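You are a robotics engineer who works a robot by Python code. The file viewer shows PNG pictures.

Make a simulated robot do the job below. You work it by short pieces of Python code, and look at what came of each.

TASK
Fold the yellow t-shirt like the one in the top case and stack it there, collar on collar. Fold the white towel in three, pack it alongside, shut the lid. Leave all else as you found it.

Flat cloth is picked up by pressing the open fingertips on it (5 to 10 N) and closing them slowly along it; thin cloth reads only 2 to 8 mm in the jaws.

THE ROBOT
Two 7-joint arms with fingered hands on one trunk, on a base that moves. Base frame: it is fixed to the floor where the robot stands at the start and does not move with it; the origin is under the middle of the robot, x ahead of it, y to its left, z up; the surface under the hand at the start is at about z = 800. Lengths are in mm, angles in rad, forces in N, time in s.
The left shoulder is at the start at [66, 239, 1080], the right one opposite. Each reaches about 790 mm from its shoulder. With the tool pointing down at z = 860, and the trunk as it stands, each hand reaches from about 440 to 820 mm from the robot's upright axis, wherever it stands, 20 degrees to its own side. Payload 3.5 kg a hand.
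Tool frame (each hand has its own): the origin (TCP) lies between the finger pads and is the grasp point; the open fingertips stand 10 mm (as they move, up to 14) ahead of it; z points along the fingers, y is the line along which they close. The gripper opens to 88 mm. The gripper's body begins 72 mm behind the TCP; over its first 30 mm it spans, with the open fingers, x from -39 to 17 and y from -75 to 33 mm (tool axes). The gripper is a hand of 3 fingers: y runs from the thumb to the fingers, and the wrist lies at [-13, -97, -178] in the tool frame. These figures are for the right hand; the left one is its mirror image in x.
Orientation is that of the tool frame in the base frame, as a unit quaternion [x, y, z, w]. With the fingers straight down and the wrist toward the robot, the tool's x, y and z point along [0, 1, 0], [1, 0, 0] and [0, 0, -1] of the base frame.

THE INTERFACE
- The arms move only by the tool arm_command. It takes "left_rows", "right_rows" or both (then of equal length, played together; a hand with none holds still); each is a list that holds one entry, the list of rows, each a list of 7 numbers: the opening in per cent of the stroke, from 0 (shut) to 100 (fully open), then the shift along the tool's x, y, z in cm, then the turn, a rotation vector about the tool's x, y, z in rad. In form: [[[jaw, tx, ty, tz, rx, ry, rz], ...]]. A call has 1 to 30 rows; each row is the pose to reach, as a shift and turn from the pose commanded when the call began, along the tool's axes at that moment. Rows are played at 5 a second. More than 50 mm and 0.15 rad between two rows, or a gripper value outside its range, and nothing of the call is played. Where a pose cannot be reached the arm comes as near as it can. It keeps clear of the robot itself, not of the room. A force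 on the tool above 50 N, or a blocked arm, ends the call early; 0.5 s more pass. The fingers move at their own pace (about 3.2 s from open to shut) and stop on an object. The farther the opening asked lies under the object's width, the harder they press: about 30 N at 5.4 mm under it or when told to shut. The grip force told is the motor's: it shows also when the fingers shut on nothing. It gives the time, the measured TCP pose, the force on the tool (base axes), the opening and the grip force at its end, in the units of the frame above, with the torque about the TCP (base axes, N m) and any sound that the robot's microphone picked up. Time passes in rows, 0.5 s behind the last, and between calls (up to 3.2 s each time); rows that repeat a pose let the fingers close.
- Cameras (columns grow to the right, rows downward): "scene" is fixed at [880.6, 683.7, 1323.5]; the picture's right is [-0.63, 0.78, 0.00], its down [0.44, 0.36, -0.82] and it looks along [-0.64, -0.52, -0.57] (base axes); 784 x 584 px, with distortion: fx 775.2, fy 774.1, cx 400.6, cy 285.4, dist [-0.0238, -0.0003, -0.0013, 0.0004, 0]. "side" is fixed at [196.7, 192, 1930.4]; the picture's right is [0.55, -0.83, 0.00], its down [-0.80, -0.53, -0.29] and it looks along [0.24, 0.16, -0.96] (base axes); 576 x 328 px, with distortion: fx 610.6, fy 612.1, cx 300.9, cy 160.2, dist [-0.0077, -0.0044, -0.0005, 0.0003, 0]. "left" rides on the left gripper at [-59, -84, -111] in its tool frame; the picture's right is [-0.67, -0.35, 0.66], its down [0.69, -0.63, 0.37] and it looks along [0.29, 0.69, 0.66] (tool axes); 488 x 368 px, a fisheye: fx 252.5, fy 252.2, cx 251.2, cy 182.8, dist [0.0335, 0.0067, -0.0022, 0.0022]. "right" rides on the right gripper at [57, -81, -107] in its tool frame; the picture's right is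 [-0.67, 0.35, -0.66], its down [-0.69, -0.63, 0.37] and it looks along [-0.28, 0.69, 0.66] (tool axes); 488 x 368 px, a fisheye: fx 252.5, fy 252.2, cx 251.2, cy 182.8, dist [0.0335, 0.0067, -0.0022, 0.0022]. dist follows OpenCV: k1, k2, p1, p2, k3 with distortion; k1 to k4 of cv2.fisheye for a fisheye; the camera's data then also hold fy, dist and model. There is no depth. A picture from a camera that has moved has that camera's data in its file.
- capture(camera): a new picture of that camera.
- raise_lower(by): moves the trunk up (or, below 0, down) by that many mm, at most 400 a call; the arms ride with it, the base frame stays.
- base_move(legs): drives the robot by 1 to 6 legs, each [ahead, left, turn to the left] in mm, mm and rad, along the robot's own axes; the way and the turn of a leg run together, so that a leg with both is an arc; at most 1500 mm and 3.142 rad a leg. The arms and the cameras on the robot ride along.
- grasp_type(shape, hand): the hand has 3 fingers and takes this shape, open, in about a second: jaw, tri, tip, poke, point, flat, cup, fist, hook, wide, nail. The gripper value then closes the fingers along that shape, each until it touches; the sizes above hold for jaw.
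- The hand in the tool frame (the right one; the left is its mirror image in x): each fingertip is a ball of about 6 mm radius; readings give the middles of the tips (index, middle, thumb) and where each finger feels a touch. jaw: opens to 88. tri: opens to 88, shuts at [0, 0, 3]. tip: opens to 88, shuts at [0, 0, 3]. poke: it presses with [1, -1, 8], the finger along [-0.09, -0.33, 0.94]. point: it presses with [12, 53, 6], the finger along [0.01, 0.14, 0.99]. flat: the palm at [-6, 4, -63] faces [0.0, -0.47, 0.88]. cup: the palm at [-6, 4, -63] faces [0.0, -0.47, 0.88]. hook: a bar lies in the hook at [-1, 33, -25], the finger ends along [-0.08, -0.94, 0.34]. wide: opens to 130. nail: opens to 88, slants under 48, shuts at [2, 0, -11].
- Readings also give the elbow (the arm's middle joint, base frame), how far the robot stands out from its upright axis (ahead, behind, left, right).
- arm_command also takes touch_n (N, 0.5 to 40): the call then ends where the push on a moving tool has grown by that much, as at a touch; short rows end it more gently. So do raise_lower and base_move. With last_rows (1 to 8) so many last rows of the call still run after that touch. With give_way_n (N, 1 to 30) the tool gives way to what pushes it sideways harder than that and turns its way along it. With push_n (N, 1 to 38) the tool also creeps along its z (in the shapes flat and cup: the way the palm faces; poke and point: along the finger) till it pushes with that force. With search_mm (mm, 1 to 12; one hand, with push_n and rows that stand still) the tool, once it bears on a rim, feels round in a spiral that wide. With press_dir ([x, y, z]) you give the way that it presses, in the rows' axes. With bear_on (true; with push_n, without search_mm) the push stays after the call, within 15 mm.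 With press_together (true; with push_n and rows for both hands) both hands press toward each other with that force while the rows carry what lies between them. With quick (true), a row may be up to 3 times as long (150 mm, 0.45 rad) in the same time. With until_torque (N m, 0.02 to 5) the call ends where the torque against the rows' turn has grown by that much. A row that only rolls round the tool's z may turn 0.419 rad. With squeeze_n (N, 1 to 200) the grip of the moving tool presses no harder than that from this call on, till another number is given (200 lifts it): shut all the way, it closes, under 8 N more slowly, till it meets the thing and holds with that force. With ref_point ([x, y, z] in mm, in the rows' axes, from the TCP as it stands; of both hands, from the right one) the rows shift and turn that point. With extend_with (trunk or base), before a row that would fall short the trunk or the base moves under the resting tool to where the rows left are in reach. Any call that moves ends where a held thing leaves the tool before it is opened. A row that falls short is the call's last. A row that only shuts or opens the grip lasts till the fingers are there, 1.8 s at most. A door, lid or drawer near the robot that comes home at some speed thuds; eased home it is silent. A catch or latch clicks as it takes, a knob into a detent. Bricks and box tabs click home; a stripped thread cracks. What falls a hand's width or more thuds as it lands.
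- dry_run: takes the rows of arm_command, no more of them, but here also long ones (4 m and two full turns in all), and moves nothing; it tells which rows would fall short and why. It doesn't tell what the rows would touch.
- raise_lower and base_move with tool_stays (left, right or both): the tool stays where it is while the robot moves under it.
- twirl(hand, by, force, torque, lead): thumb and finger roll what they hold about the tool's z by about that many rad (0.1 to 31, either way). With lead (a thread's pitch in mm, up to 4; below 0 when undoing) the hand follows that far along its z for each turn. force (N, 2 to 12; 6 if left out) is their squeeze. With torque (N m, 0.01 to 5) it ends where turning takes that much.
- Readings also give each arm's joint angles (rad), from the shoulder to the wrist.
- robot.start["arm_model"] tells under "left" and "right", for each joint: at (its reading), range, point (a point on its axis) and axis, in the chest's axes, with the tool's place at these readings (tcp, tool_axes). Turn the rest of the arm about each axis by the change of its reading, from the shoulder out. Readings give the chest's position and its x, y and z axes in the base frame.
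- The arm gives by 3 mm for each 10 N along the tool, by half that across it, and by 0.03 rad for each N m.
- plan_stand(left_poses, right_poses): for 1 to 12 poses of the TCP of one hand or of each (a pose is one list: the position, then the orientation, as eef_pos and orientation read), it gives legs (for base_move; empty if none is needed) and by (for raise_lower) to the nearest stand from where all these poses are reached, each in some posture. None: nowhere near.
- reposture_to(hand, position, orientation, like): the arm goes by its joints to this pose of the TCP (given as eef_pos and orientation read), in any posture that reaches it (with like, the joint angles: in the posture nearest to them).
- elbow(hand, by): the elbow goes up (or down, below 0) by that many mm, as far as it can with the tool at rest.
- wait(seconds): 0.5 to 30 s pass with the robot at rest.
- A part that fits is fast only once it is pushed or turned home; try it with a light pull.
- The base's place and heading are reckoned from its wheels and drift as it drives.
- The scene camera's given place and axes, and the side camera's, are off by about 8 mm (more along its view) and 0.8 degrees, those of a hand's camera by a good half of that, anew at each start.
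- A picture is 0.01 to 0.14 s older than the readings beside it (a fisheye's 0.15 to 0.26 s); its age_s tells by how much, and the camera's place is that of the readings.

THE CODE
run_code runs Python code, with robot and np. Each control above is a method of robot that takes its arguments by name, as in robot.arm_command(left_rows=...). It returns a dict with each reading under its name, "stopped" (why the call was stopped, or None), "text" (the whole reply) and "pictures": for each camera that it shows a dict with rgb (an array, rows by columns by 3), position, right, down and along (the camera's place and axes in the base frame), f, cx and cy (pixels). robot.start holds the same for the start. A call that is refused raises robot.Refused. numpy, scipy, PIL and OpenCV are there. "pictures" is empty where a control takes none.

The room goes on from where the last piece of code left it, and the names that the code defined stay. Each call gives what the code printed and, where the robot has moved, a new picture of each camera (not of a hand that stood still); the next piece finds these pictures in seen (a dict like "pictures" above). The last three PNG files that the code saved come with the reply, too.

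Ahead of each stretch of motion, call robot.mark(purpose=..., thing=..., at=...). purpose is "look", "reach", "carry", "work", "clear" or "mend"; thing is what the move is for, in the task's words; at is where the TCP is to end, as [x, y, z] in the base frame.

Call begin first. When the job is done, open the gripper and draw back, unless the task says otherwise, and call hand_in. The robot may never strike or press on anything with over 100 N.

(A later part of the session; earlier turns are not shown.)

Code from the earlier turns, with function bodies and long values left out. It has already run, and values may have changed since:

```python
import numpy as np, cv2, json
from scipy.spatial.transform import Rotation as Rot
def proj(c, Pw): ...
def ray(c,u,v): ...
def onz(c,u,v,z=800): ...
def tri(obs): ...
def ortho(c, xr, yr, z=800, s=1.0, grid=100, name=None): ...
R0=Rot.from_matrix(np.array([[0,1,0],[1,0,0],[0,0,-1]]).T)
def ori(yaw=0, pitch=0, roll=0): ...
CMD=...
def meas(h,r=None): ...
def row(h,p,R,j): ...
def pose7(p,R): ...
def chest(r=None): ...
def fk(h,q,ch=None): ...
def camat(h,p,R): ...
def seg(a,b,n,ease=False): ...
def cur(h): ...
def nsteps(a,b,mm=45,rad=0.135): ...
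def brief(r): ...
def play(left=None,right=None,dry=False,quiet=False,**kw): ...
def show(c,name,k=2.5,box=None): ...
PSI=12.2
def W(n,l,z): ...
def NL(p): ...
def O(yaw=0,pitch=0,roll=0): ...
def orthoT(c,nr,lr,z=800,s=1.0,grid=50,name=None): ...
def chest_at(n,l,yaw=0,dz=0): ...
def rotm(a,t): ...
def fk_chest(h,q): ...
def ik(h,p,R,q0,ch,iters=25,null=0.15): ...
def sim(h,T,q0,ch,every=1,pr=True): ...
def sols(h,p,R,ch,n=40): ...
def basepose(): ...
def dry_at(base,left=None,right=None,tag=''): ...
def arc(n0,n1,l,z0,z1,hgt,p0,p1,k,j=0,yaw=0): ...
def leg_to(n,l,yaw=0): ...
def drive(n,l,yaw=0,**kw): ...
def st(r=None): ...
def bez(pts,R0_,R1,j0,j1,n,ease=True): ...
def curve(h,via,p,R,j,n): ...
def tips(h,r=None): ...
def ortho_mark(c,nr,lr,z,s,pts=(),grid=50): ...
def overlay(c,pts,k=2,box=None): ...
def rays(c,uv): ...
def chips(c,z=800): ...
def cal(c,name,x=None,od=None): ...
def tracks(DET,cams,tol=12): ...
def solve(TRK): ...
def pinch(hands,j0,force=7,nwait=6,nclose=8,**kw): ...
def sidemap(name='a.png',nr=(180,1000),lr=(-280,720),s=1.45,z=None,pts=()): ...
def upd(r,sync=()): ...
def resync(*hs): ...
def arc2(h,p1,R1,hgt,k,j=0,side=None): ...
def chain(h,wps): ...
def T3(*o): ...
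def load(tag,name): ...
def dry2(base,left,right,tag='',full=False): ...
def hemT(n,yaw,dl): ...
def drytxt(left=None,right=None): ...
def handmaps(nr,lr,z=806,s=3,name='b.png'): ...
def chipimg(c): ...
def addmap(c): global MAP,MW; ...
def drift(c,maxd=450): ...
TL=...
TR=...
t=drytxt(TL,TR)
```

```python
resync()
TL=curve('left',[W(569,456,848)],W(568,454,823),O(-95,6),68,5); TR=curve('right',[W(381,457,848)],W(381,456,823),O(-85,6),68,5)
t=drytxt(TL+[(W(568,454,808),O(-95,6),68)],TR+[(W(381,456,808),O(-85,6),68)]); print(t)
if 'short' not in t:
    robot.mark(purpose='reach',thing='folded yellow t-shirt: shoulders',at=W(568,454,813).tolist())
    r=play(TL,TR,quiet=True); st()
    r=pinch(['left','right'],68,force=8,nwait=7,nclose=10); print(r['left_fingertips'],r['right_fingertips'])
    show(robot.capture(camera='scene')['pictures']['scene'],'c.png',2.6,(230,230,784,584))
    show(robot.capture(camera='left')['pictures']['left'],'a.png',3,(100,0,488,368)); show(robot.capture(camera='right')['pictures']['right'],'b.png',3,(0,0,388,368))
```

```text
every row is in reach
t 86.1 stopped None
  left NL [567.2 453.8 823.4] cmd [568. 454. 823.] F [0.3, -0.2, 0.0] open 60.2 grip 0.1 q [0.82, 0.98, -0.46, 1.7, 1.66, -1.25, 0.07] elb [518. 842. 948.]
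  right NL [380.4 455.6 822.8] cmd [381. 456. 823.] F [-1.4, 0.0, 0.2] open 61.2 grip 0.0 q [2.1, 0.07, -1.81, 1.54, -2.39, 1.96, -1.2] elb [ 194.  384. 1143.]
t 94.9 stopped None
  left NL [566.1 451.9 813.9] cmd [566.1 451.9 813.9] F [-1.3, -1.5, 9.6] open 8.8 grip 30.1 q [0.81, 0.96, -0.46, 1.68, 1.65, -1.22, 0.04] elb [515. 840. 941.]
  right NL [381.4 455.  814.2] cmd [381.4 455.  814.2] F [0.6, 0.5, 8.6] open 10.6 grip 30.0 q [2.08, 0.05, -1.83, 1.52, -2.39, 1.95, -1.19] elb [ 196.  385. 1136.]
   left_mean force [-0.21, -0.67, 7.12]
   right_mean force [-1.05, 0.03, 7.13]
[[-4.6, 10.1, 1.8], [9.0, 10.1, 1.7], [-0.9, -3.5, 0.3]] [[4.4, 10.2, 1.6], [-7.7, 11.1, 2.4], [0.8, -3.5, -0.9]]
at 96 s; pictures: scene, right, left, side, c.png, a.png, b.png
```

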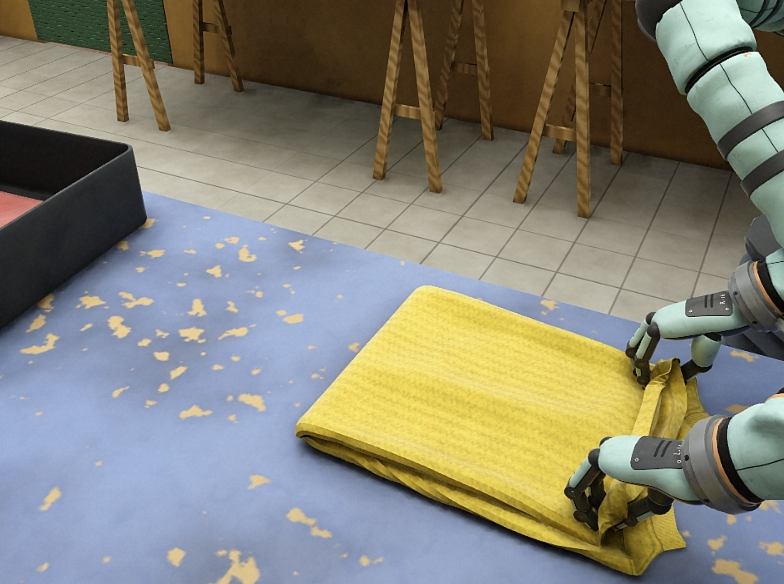

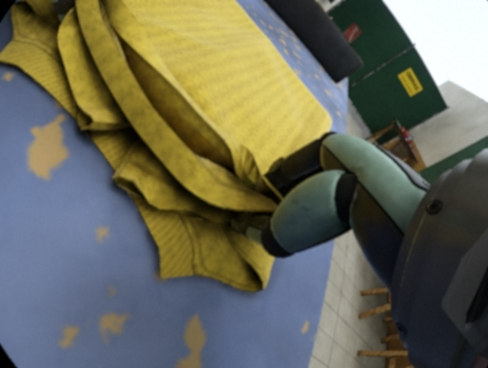

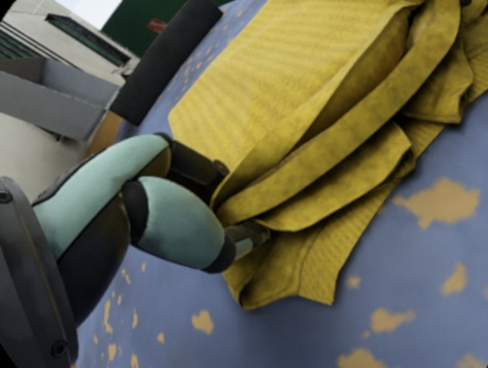

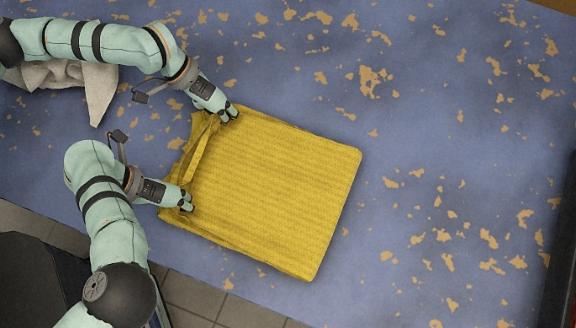

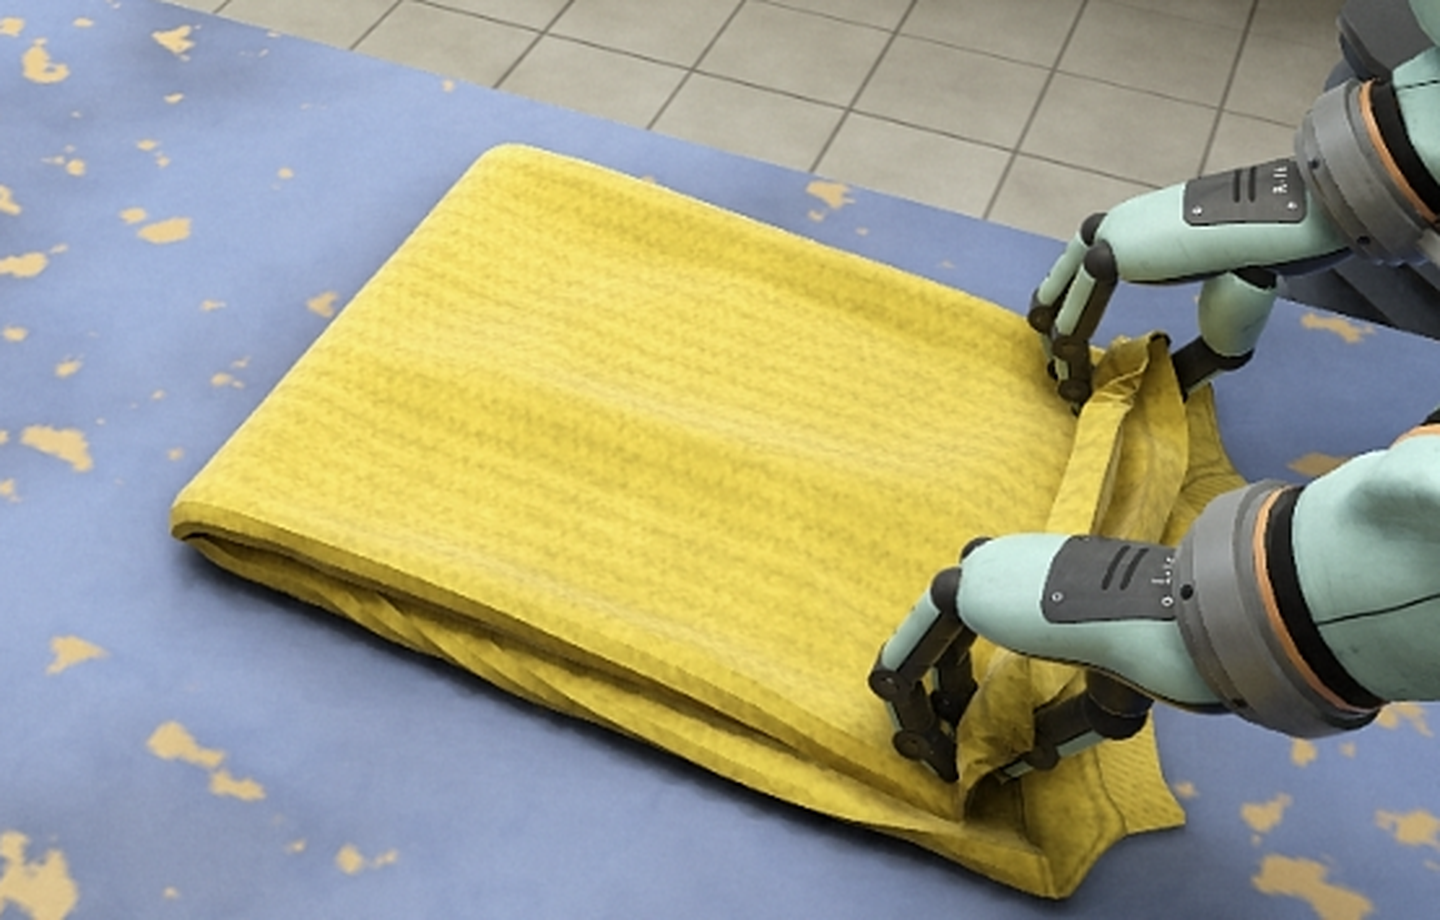

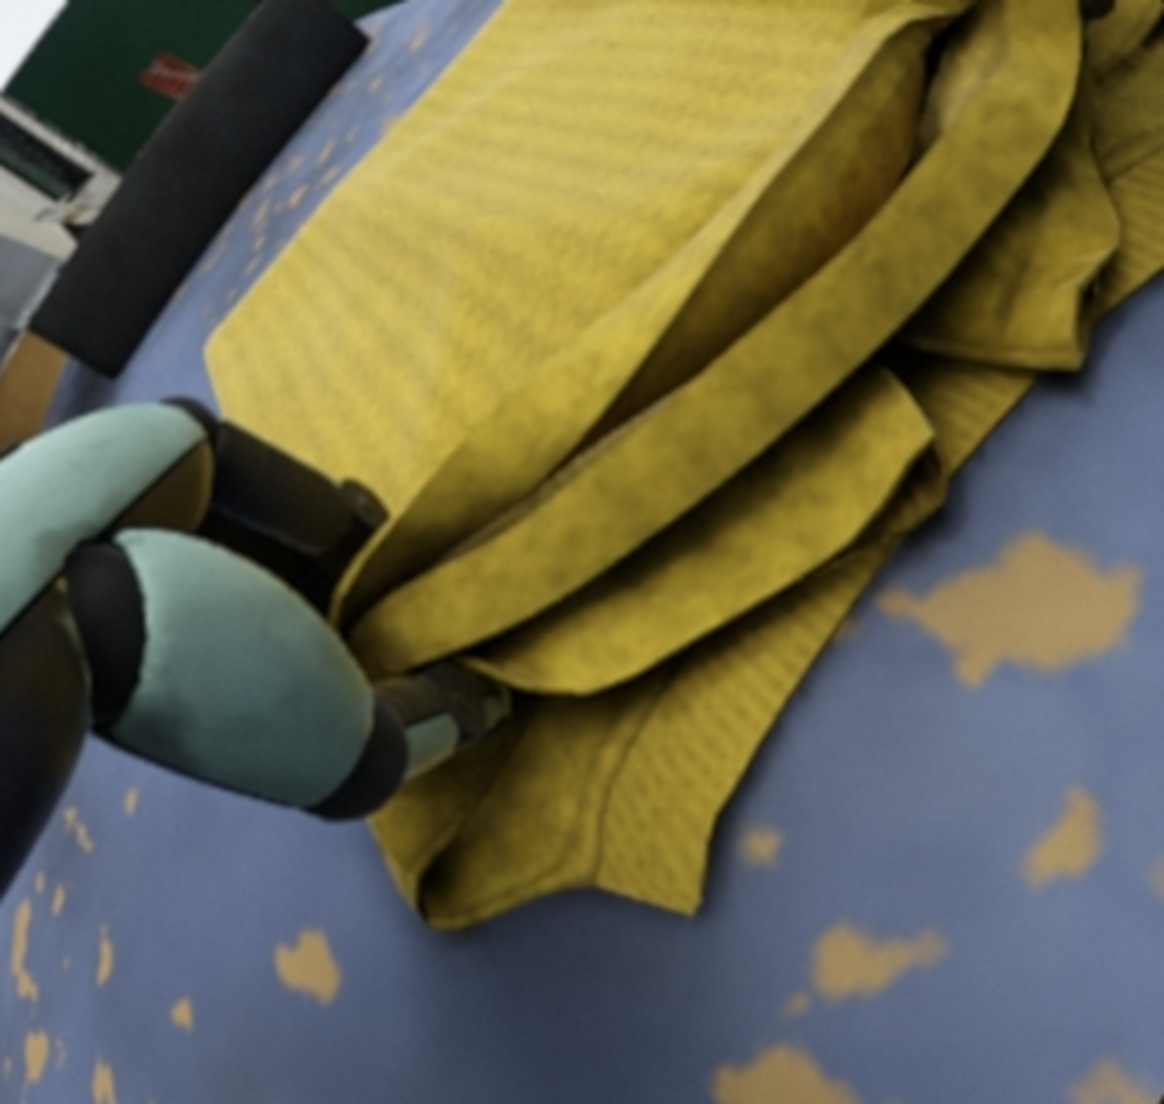

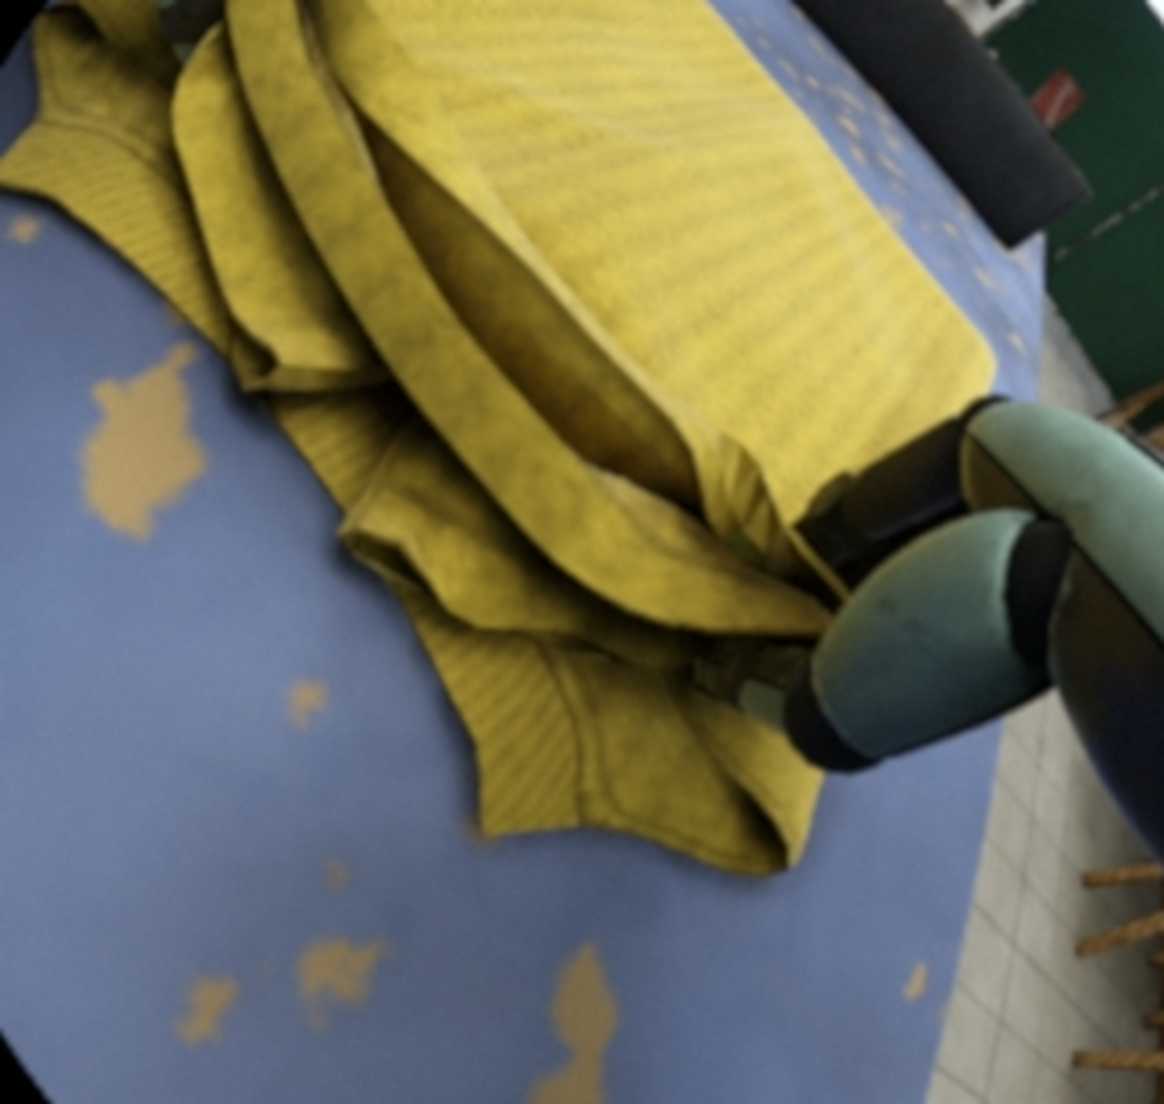

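```python
handmaps((310,630),(360,580),803)
for yr in(-85,-75,-65):
    for pmax in(12,16,20):
        TR=[(W(380,471,822),O(yr,10),66),(W(380,471,809),O(yr,10),66),(W(380,471,809),O(yr,pmax),0),(W(380,440,900),O(yr,pmax),0)]
        TL=[(W(570,469,822),O(-95,10),66),(W(570,469,809),O(-95,10),66),(W(570,469,809),O(-95,pmax),0),(W(570,440,900),O(-95,pmax),0)]
        print(yr,pmax,drytxt(TL,TR)[:200])
print(drift(cal(seen['left'],'left')),drift(cal(seen['right'],'right')))
```

```text
-85 12 every row is in reach
-85 16 right hand would fall short: row 3 (row 3: the arm would meet the robot's body; short by 0.0 mm and 0.105 rad; another posture of the arm reaches the last pose; with extend_with the robot looks for a 
-85 20 right hand would fall short: row 3, 4 (row 3: the arm would meet the robot's body; short by 0.0 mm and 0.087 rad; another posture of the arm reaches the last pose; with extend_with the robot looks for
-75 12 every row is in reach
-75 16 every row is in reach
-75 20 right hand would fall short: row 3 (row 3: the arm would meet the robot's body; short by 0.0 mm and 0.087 rad; the last pose is in reach with the trunk moved by -50.0 mm; with extend_with the robot lo
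-65 12 every row is in reach
-65 16 every row is in reach
-65 20 every row is in reach
{'score': 0.93, 'true_minus_told_n': np.float64(-4.0), 'l': np.float64(4.0), 'npx': 9134} {'score': 0.95, 'true_minus_told_n': np.float64(-4.0), 'l': np.float64(2.0), 'npx': 3942}
at 96 s; pictures: scene, side, b.png
```

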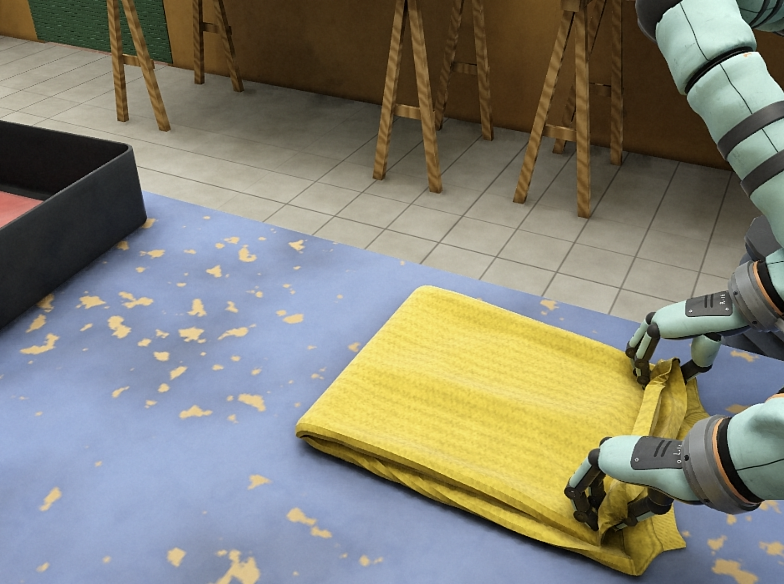

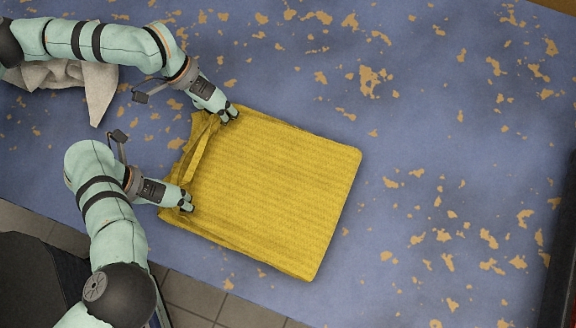

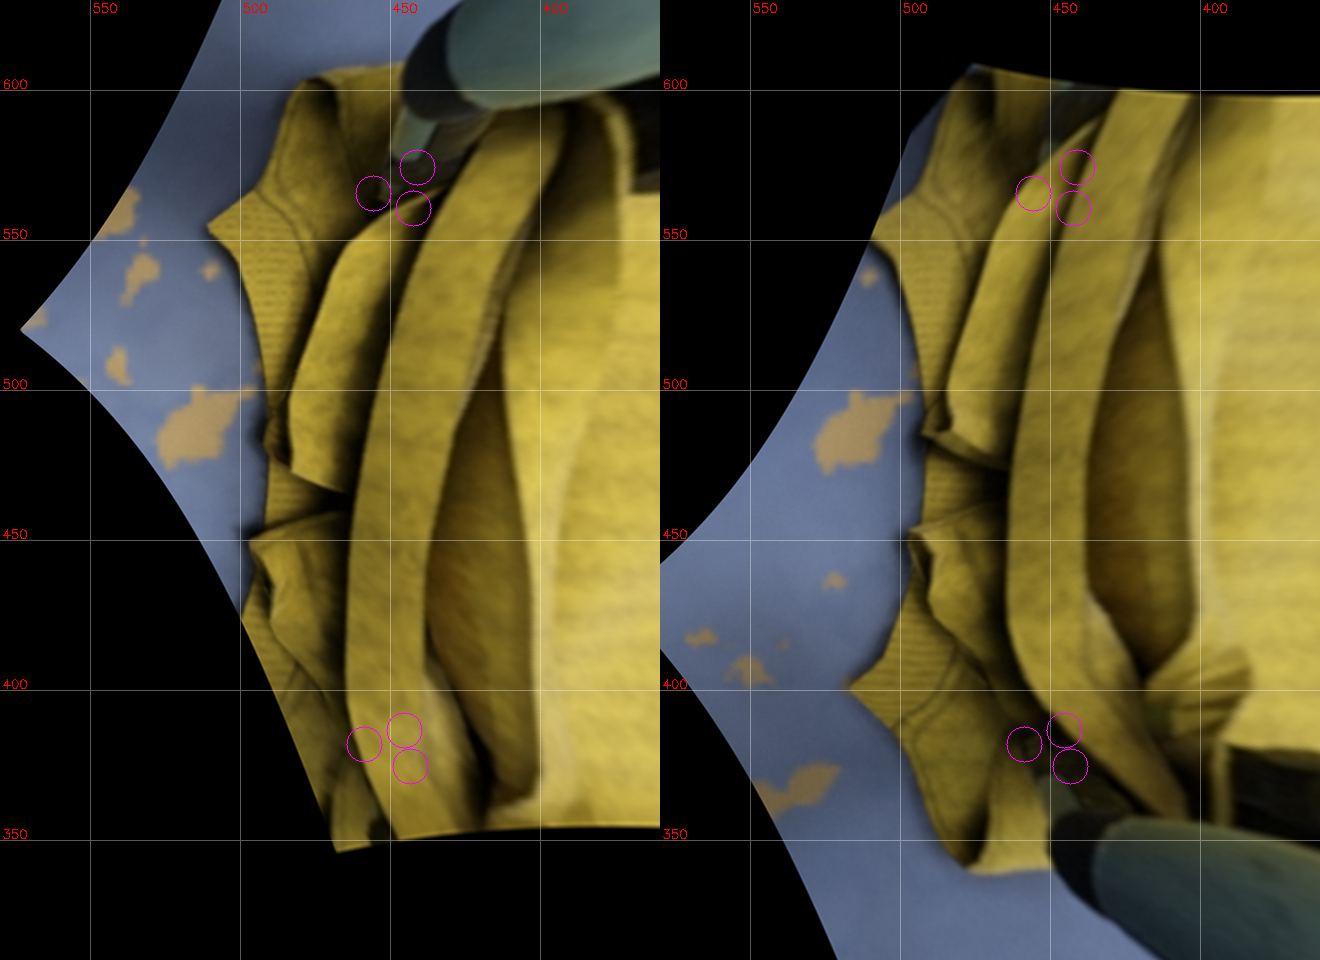

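```python
TL=chain('left',[(W(567,454,823),O(-97,7),25,3),(W(568.5,460,826),O(-102,11),62,5),(W(568.5,460,819),O(-102,11),62,2)])
TR=chain('right',[(W(381,457,823),O(-82,7),25,3),(W(381.5,463,826),O(-75,11),62,5),(W(381.5,463,819),O(-75,11),62,2)])
t=drytxt(TL,TR); print(t)
if 'short' not in t:
    robot.mark(purpose='mend',thing='folded yellow t-shirt: grip anew with the collar half',at=W(568,460,812).tolist())
    r=play(TL,TR,quiet=True); st(); print(r['left_fingertips'],r['right_fingertips'])
    r=play([cur('left')]*7,[cur('right')]*7,quiet=True,push_n=9); st(); print(r['left_fingertips'],r['right_fingertips'])
    for h in('left','right'): print(h,[NL(p).round(1).tolist() for p in tips(h)])
    show(robot.capture(camera='left')['pictures']['left'],'a.png',3,(100,0,488,368)); show(robot.capture(camera='right')['pictures']['right'],'b.png',3,(0,0,388,368))
```

```text
every row is in reach
t 98.3 stopped None
  left NL [569.1 461.1 816.4] cmd [568.5 460.  819. ] F [0.8, -0.7, 3.0] open 54.4 grip 0.0 q [0.74, 0.96, -0.39, 1.66, 1.8, -1.2, -0.21] elb [510. 854. 934.]
  right NL [380.3 462.7 816.6] cmd [381.5 463.  819. ] F [-0.9, 0.8, 2.0] open 53.4 grip 0.0 q [2.11, 0.04, -1.84, 1.61, -2.52, 1.96, -1.22] elb [ 197.  391. 1140.]
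   left_touch [None, None, [-2.7, -37.2, 10.4]]
   right_touch [None, None, [2.7, -38.0, 10.1]]
[[-4.5, 34.0, 4.3], [9.1, 33.5, 3.1], [1.0, -32.8, 3.3]] [[4.8, 32.1, 2.7], [-9.0, 33.1, 2.7], [0.3, -34.3, 3.2]]
t 100.2 stopped None
  left NL [569.2 460.5 815.8] cmd [569.2 460.5 815.8] F [1.5, -1.4, 10.1] open 53.8 grip 0.1 q [0.75, 0.96, -0.4, 1.65, 1.8, -1.2, -0.2] elb [510. 851. 935.]
  right NL [380.4 462.9 815.9] cmd [380.4 462.9 815.9] F [-0.9, 0.6, 9.4] open 52.8 grip 0.0 q [2.1, 0.04, -1.84, 1.61, -2.52, 1.96, -1.22] elb [ 197.  390. 1139.]
   left_mean force [1.21, -1.1, 8.57]
   left_touch [None, None, [-3.2, -37.2, 9.1]]
   right_mean force [-1.06, 0.96, 8.08]
   right_touch [None, None, [2.4, -36.5, 9.0]]
[[-4.5, 34.0, 4.3], [9.1, 33.5, 3.1], [0.0, -34.0, 2.3]] [[5.0, 32.9, 2.8], [-9.0, 33.1, 2.7], [-0.2, -33.8, 2.6]]
left [[557.7, 428.0, 817.7], [571.1, 425.8, 818.8], [576.0, 492.8, 807.4]]
right [[393.6, 432.3, 819.0], [380.1, 428.6, 819.1], [371.9, 494.5, 807.3]]
at 100 s; pictures: scene, right, left, side, a.png, b.png
```

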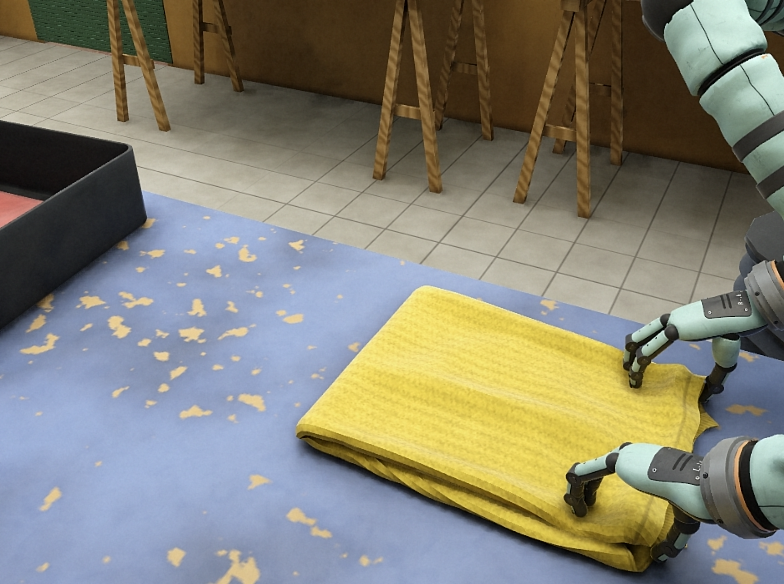

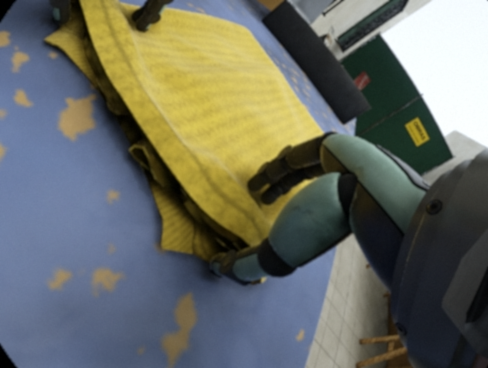

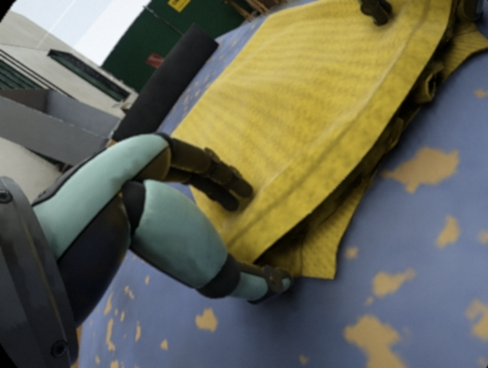

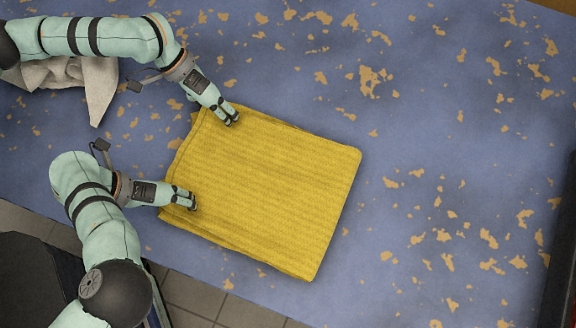

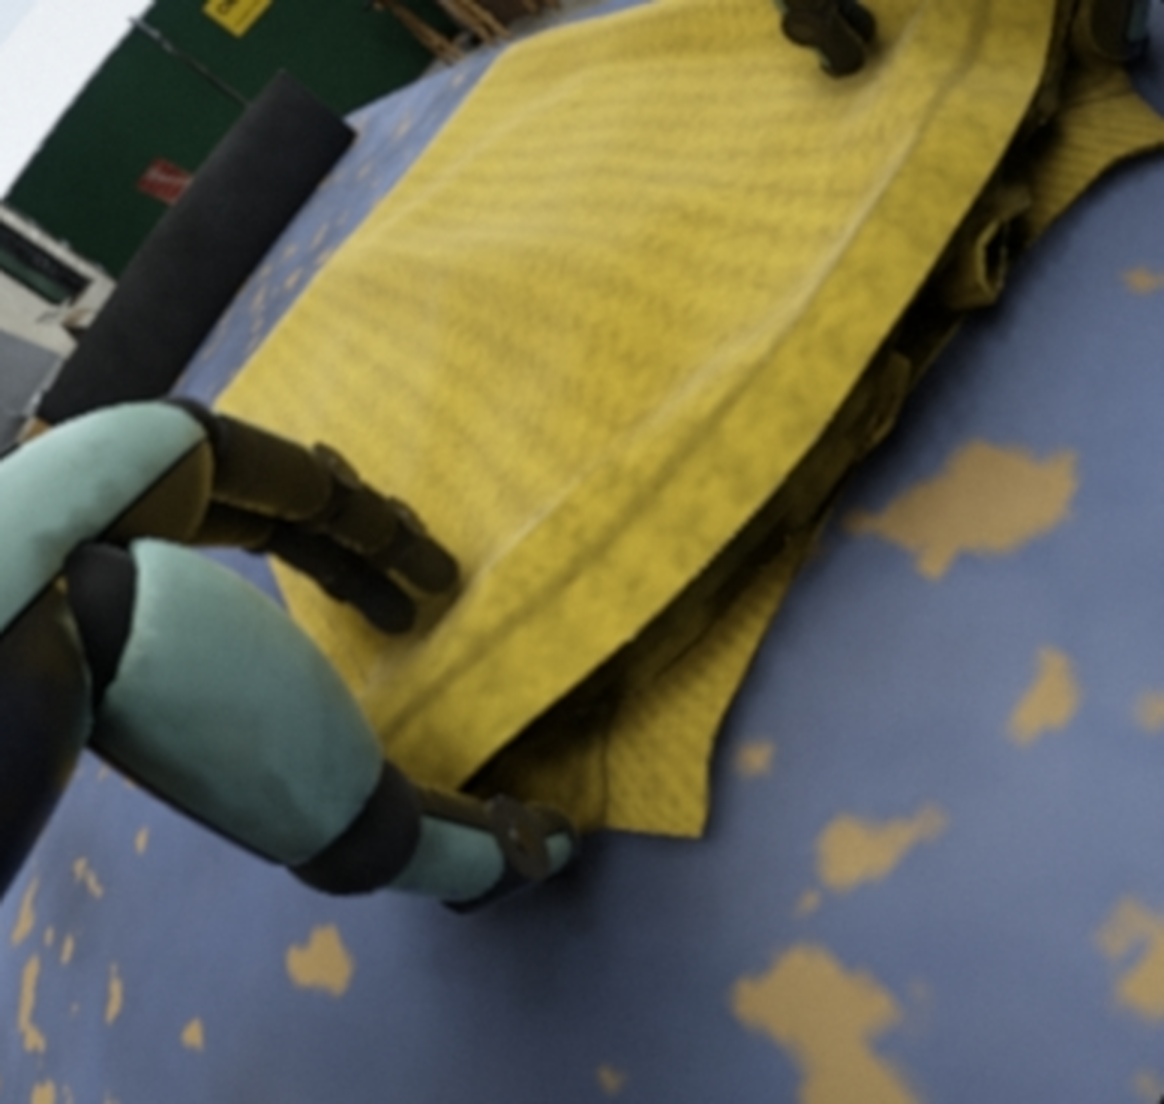

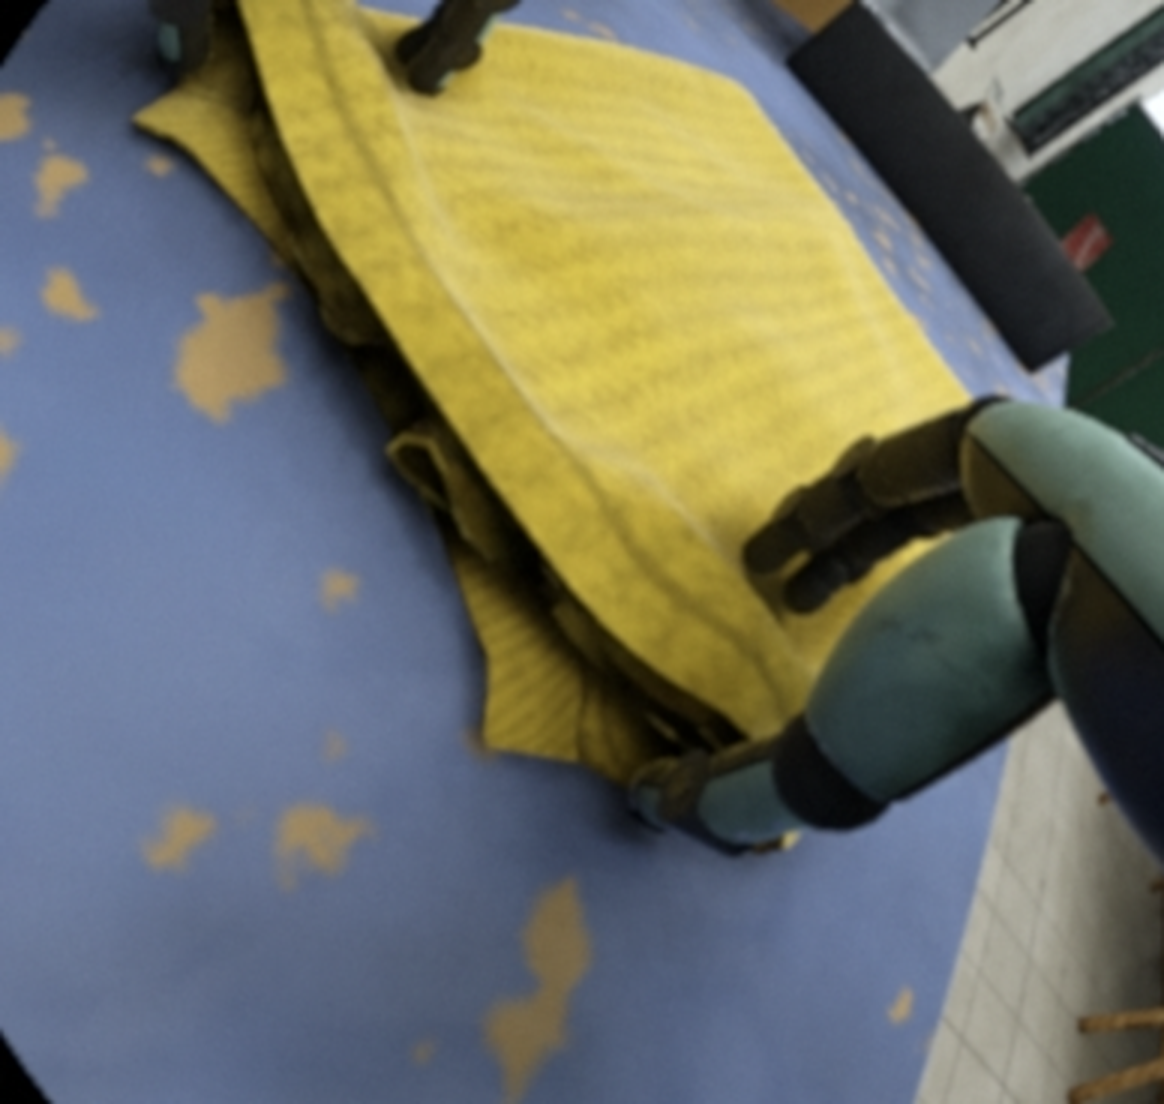

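```python
def closing(h,yaw):
    p=CMD[h][0]; out=[]
    for j,pit,dz in[(62,9,-1.8),(58,8.5,-2.4),(53,8.5,-2.4),(47,9,-2.4),(41,10,-2.4),(35,11,-2.4),(29,12.5,-2.4),(23,14,-2.4),(17,15.5,-2.5),(10,16,-2.8),(0,16,-3.2),(0,16,-3.4),(0,16,-3.4),(0,16,-3.4)]:
        out.append((p+np.array([0,0,dz]),CMD[h][1]*(O(yaw,11).inv()*O(yaw,pit)),j))
    return out
TL=closing('left',-102); TR=closing('right',-75)
t=drytxt(TL,TR); print(t)
if 'short' not in t:
    r=play(TL,TR,quiet=True); st(); print(r['left_fingertips'],r['right_fingertips'])
    for h in('left','right'): print(h,[NL(p).round(1).tolist() for p in tips(h)])
    show(robot.capture(camera='scene')['pictures']['scene'],'c.png',3.5,(450,280,784,584))
    show(robot.capture(camera='left')['pictures']['left'],'a.png',3,(100,0,488,368)); show(robot.capture(camera='right')['pictures']['right'],'b.png',3,(0,0,388,368))
```

```text
every row is in reach
t 104.2 stopped None
  left NL [568.7 460.1 812.8] cmd [569.2 460.5 812.4] F [-0.7, -1.4, 7.0] open 11.0 grip 29.9 q [0.68, 0.93, -0.33, 1.65, 1.83, -1.13, -0.32] elb [501. 861. 920.]
  right NL [380.6 462.1 812.9] cmd [380.4 462.9 812.5] F [-0.3, -1.2, 7.4] open 11.2 grip 30.4 q [2.06, -0.0, -1.84, 1.59, -2.69, 2.11, -1.29] elb [ 202.  397. 1123.]
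   left_mean force [-1.4, -1.14, 6.53]
   right_mean force [-0.38, -1.44, 7.33]
[[-5.7, 12.6, 3.6], [10.7, 13.1, 2.2], [-2.1, -2.9, 0.4]] [[6.6, 10.9, 3.4], [-7.5, 12.8, 2.9], [1.9, -4.1, 0.0]]
left [[560.4, 448.5, 812.8], [576.4, 445.0, 814.3], [567.2, 463.2, 811.6]]
right [[390.0, 452.8, 812.6], [376.8, 447.5, 813.6], [381.5, 466.4, 811.8]]
at 105 s; pictures: scene, right, left, side, c.png, a.png, b.png
```

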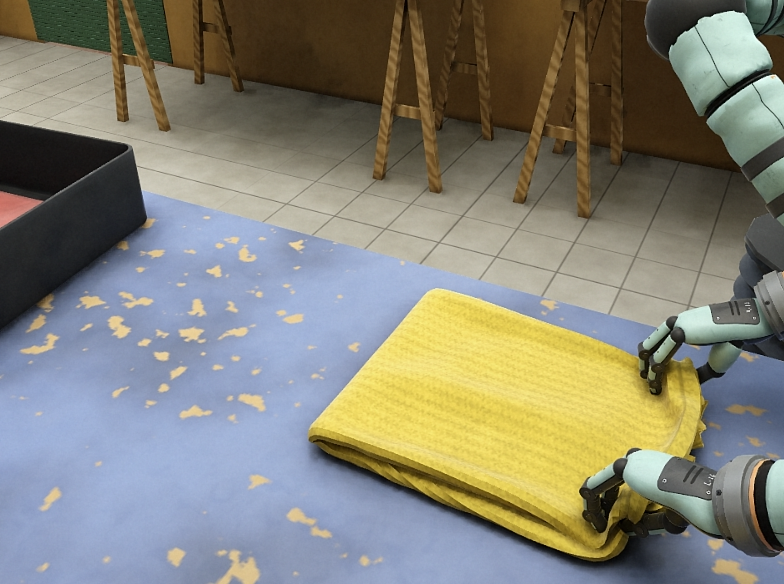

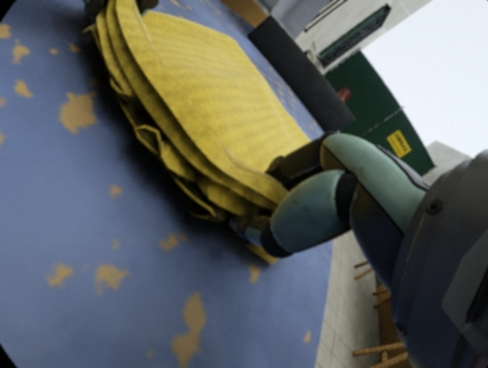

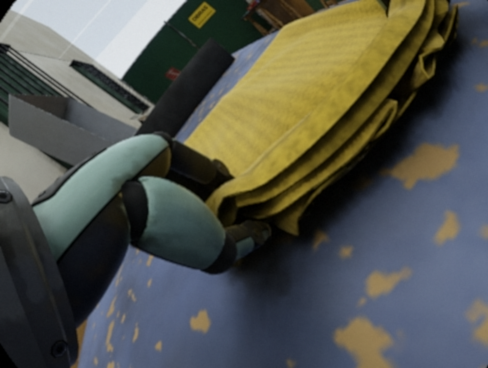

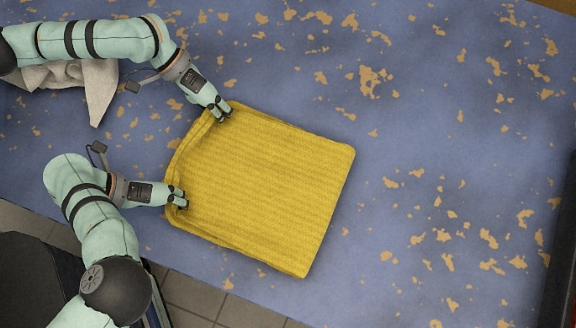

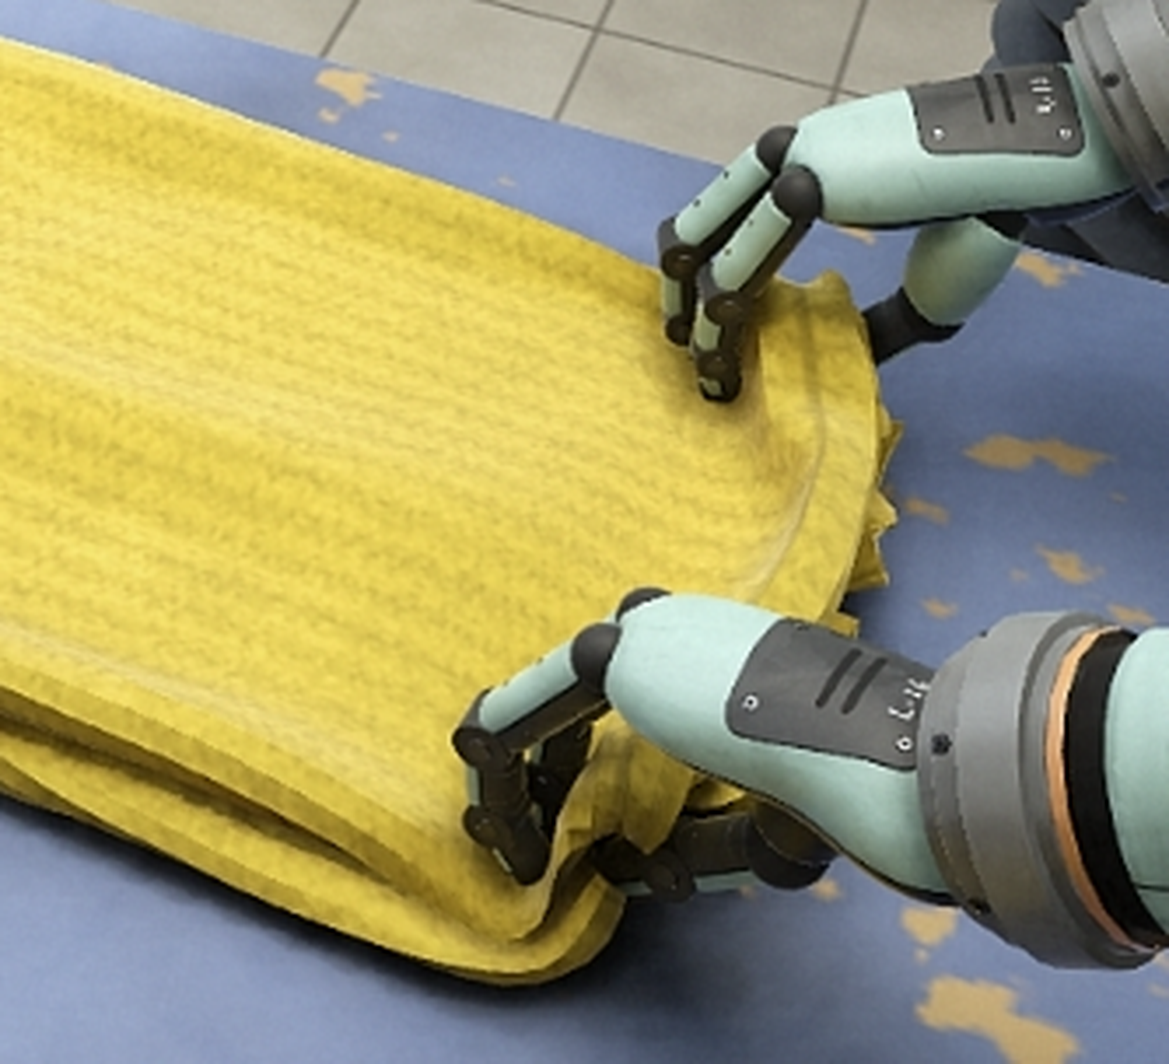

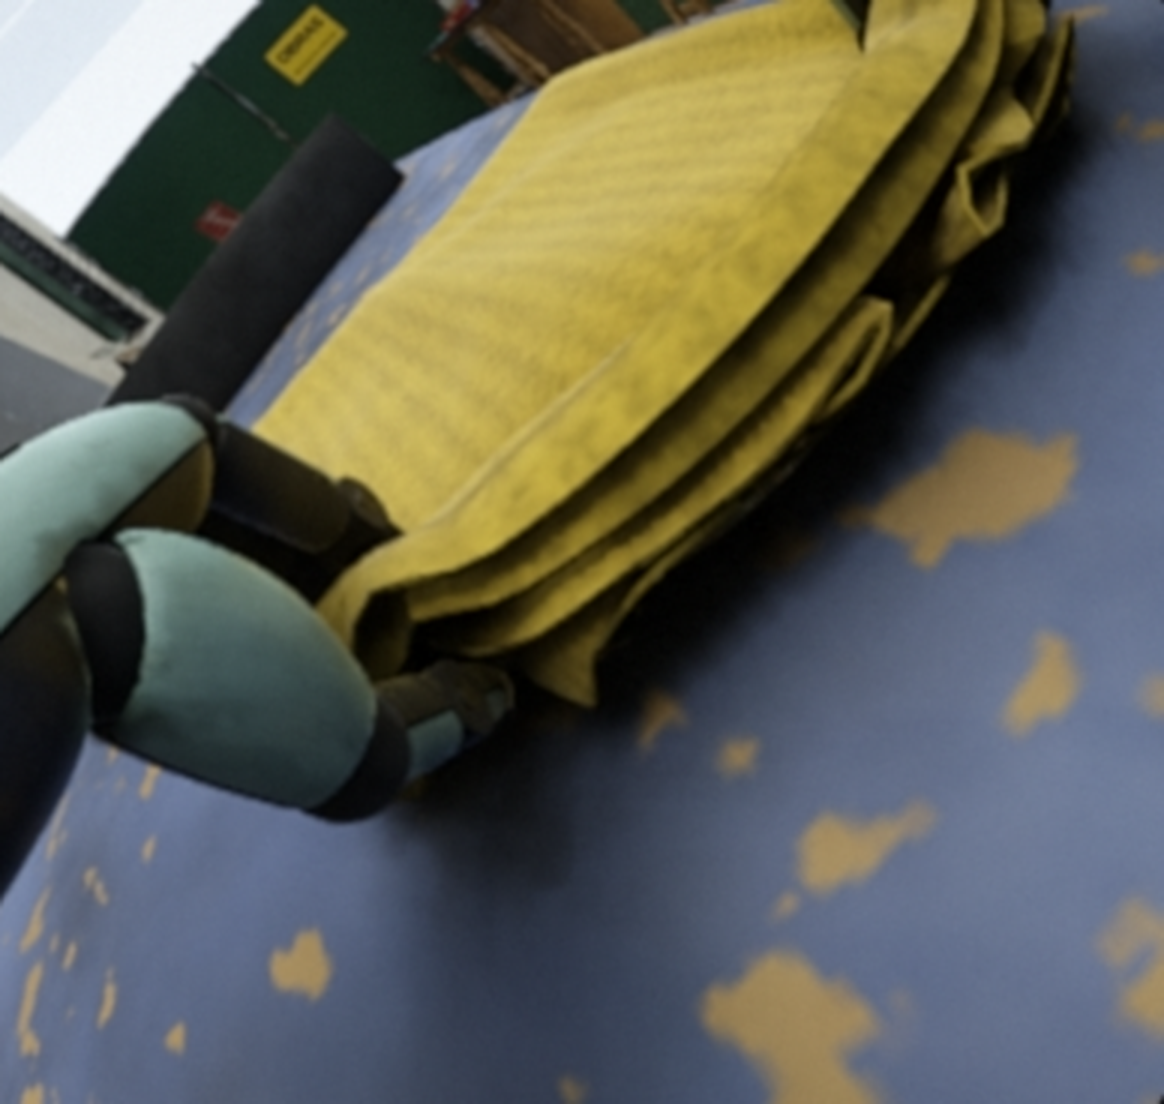

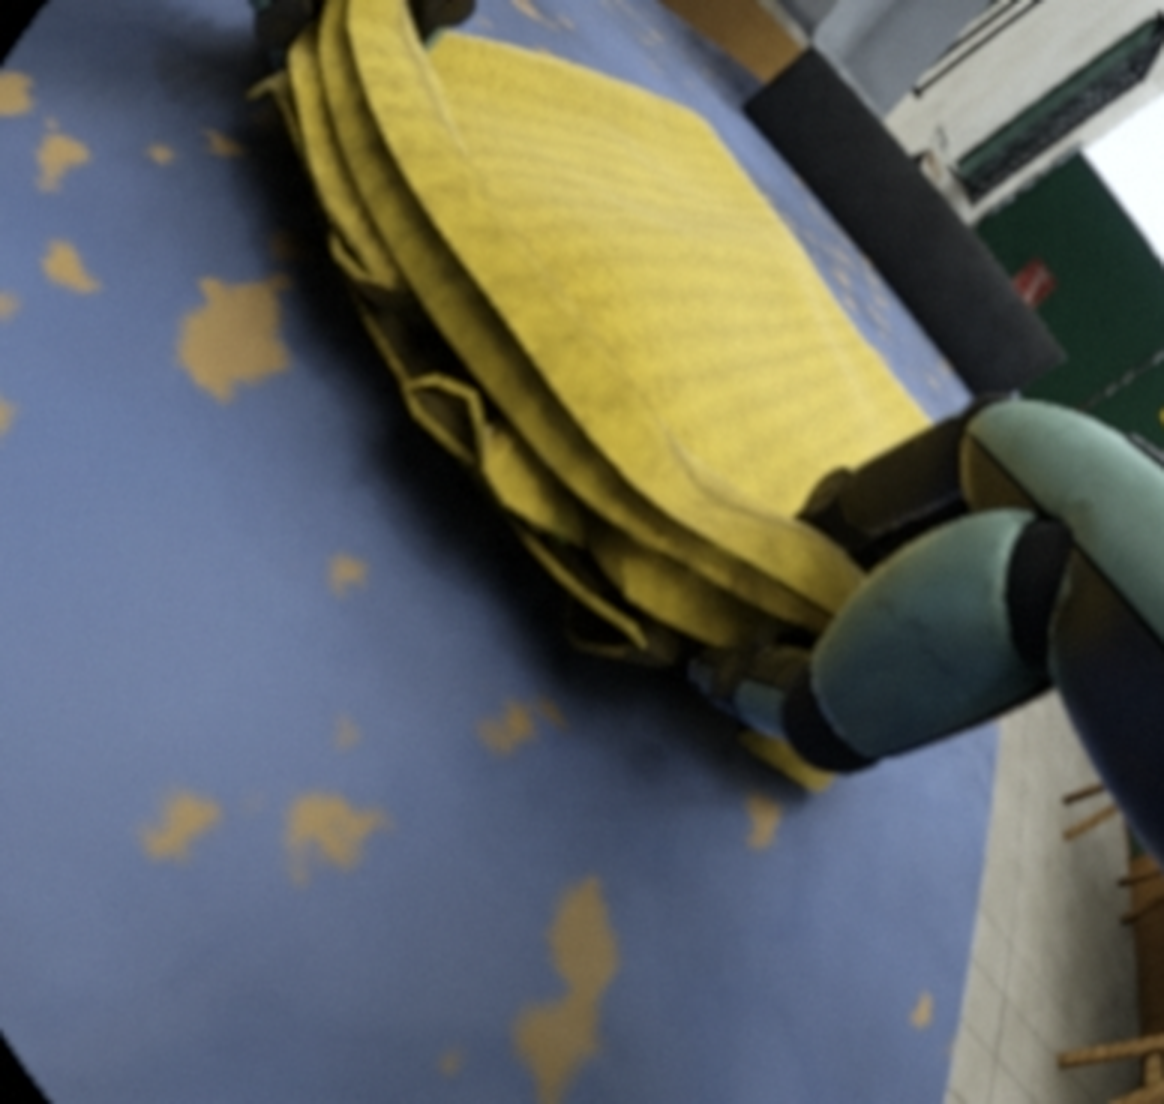

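```python
def pair(c,yaw,pit,roll=0):
    # rigid two-hand pose: centre c, heading yaw (table frame), common pitch
    Rz=Rot.from_euler('z',PSI+yaw,degrees=True); Rp=Rz*Rot.from_euler('y',-pit,degrees=True)
    out=[]
    for h in('left','right'):
        off,Rl=PAIR[h]; out.append((np.asarray(c,float)+Rp.apply(off),Rp*Rl,0))
    return out
def setpair(yaw,pit):
    global PAIR
    c=(CMD['left'][0]+CMD['right'][0])/2; Rp=Rot.from_euler('z',PSI+yaw,degrees=True)*Rot.from_euler('y',-pit,degrees=True)
    PAIR={h:(Rp.inv().apply(CMD[h][0]-c),Rp.inv()*CMD[h][1]) for h in CMD}; return c
def pairpath(pts,y0,y1,p0,p1,n):
    B=bez(pts,R0,R0,0,1,n); L=[];Rr=[]
    for p,_,t in B:
        a,b=pair(p,y0+(y1-y0)*t,p0+(p1-p0)*t); L.append(a); Rr.append(b)
    return L,Rr
c0=setpair(-90,16); print(NL(c0))
TL,TR=pairpath([c0,W(474,440,930),W(472,350,1020),W(470,335,1130)],-90,-90,16,10,13)
TL2,TR2=pairpath([W(470,335,1130),W(440,345,1215),W(330,400,1220)],-90,-46,10,10,10)
t=drytxt(TL,TR); print(t); print(drytxt(TL+TL2,TR+TR2))
if 'short' not in t:
    robot.mark(purpose='carry',thing='folded yellow t-shirt',at=W(660,-390,845).tolist())
    r=play(TL,TR,quiet=True); st()
```

```text
[474.78968298 461.69206939 812.45      ]
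every row is in reach
every row is in reach
t 108.5 stopped None
  left NL [ 566.4  334.9 1126.2] cmd [ 564.4  333.8 1129.8] F [1.1, -0.3, -2.5] open 8.0 grip 29.8 q [1.72, 0.83, -0.6, 1.07, 2.13, -1.72, 0.18] elb [ 521.  684. 1130.]
  right NL [ 376.8  339.5 1129.2] cmd [ 375.6  336.2 1130.2] F [-0.5, 1.3, -1.7] open 6.2 grip 30.2 q [2.56, 0.62, -1.7, 1.58, -2.22, 2.0, -1.92] elb [  66.  337. 1315.]
at 109 s; pictures: scene, right, left, side
```

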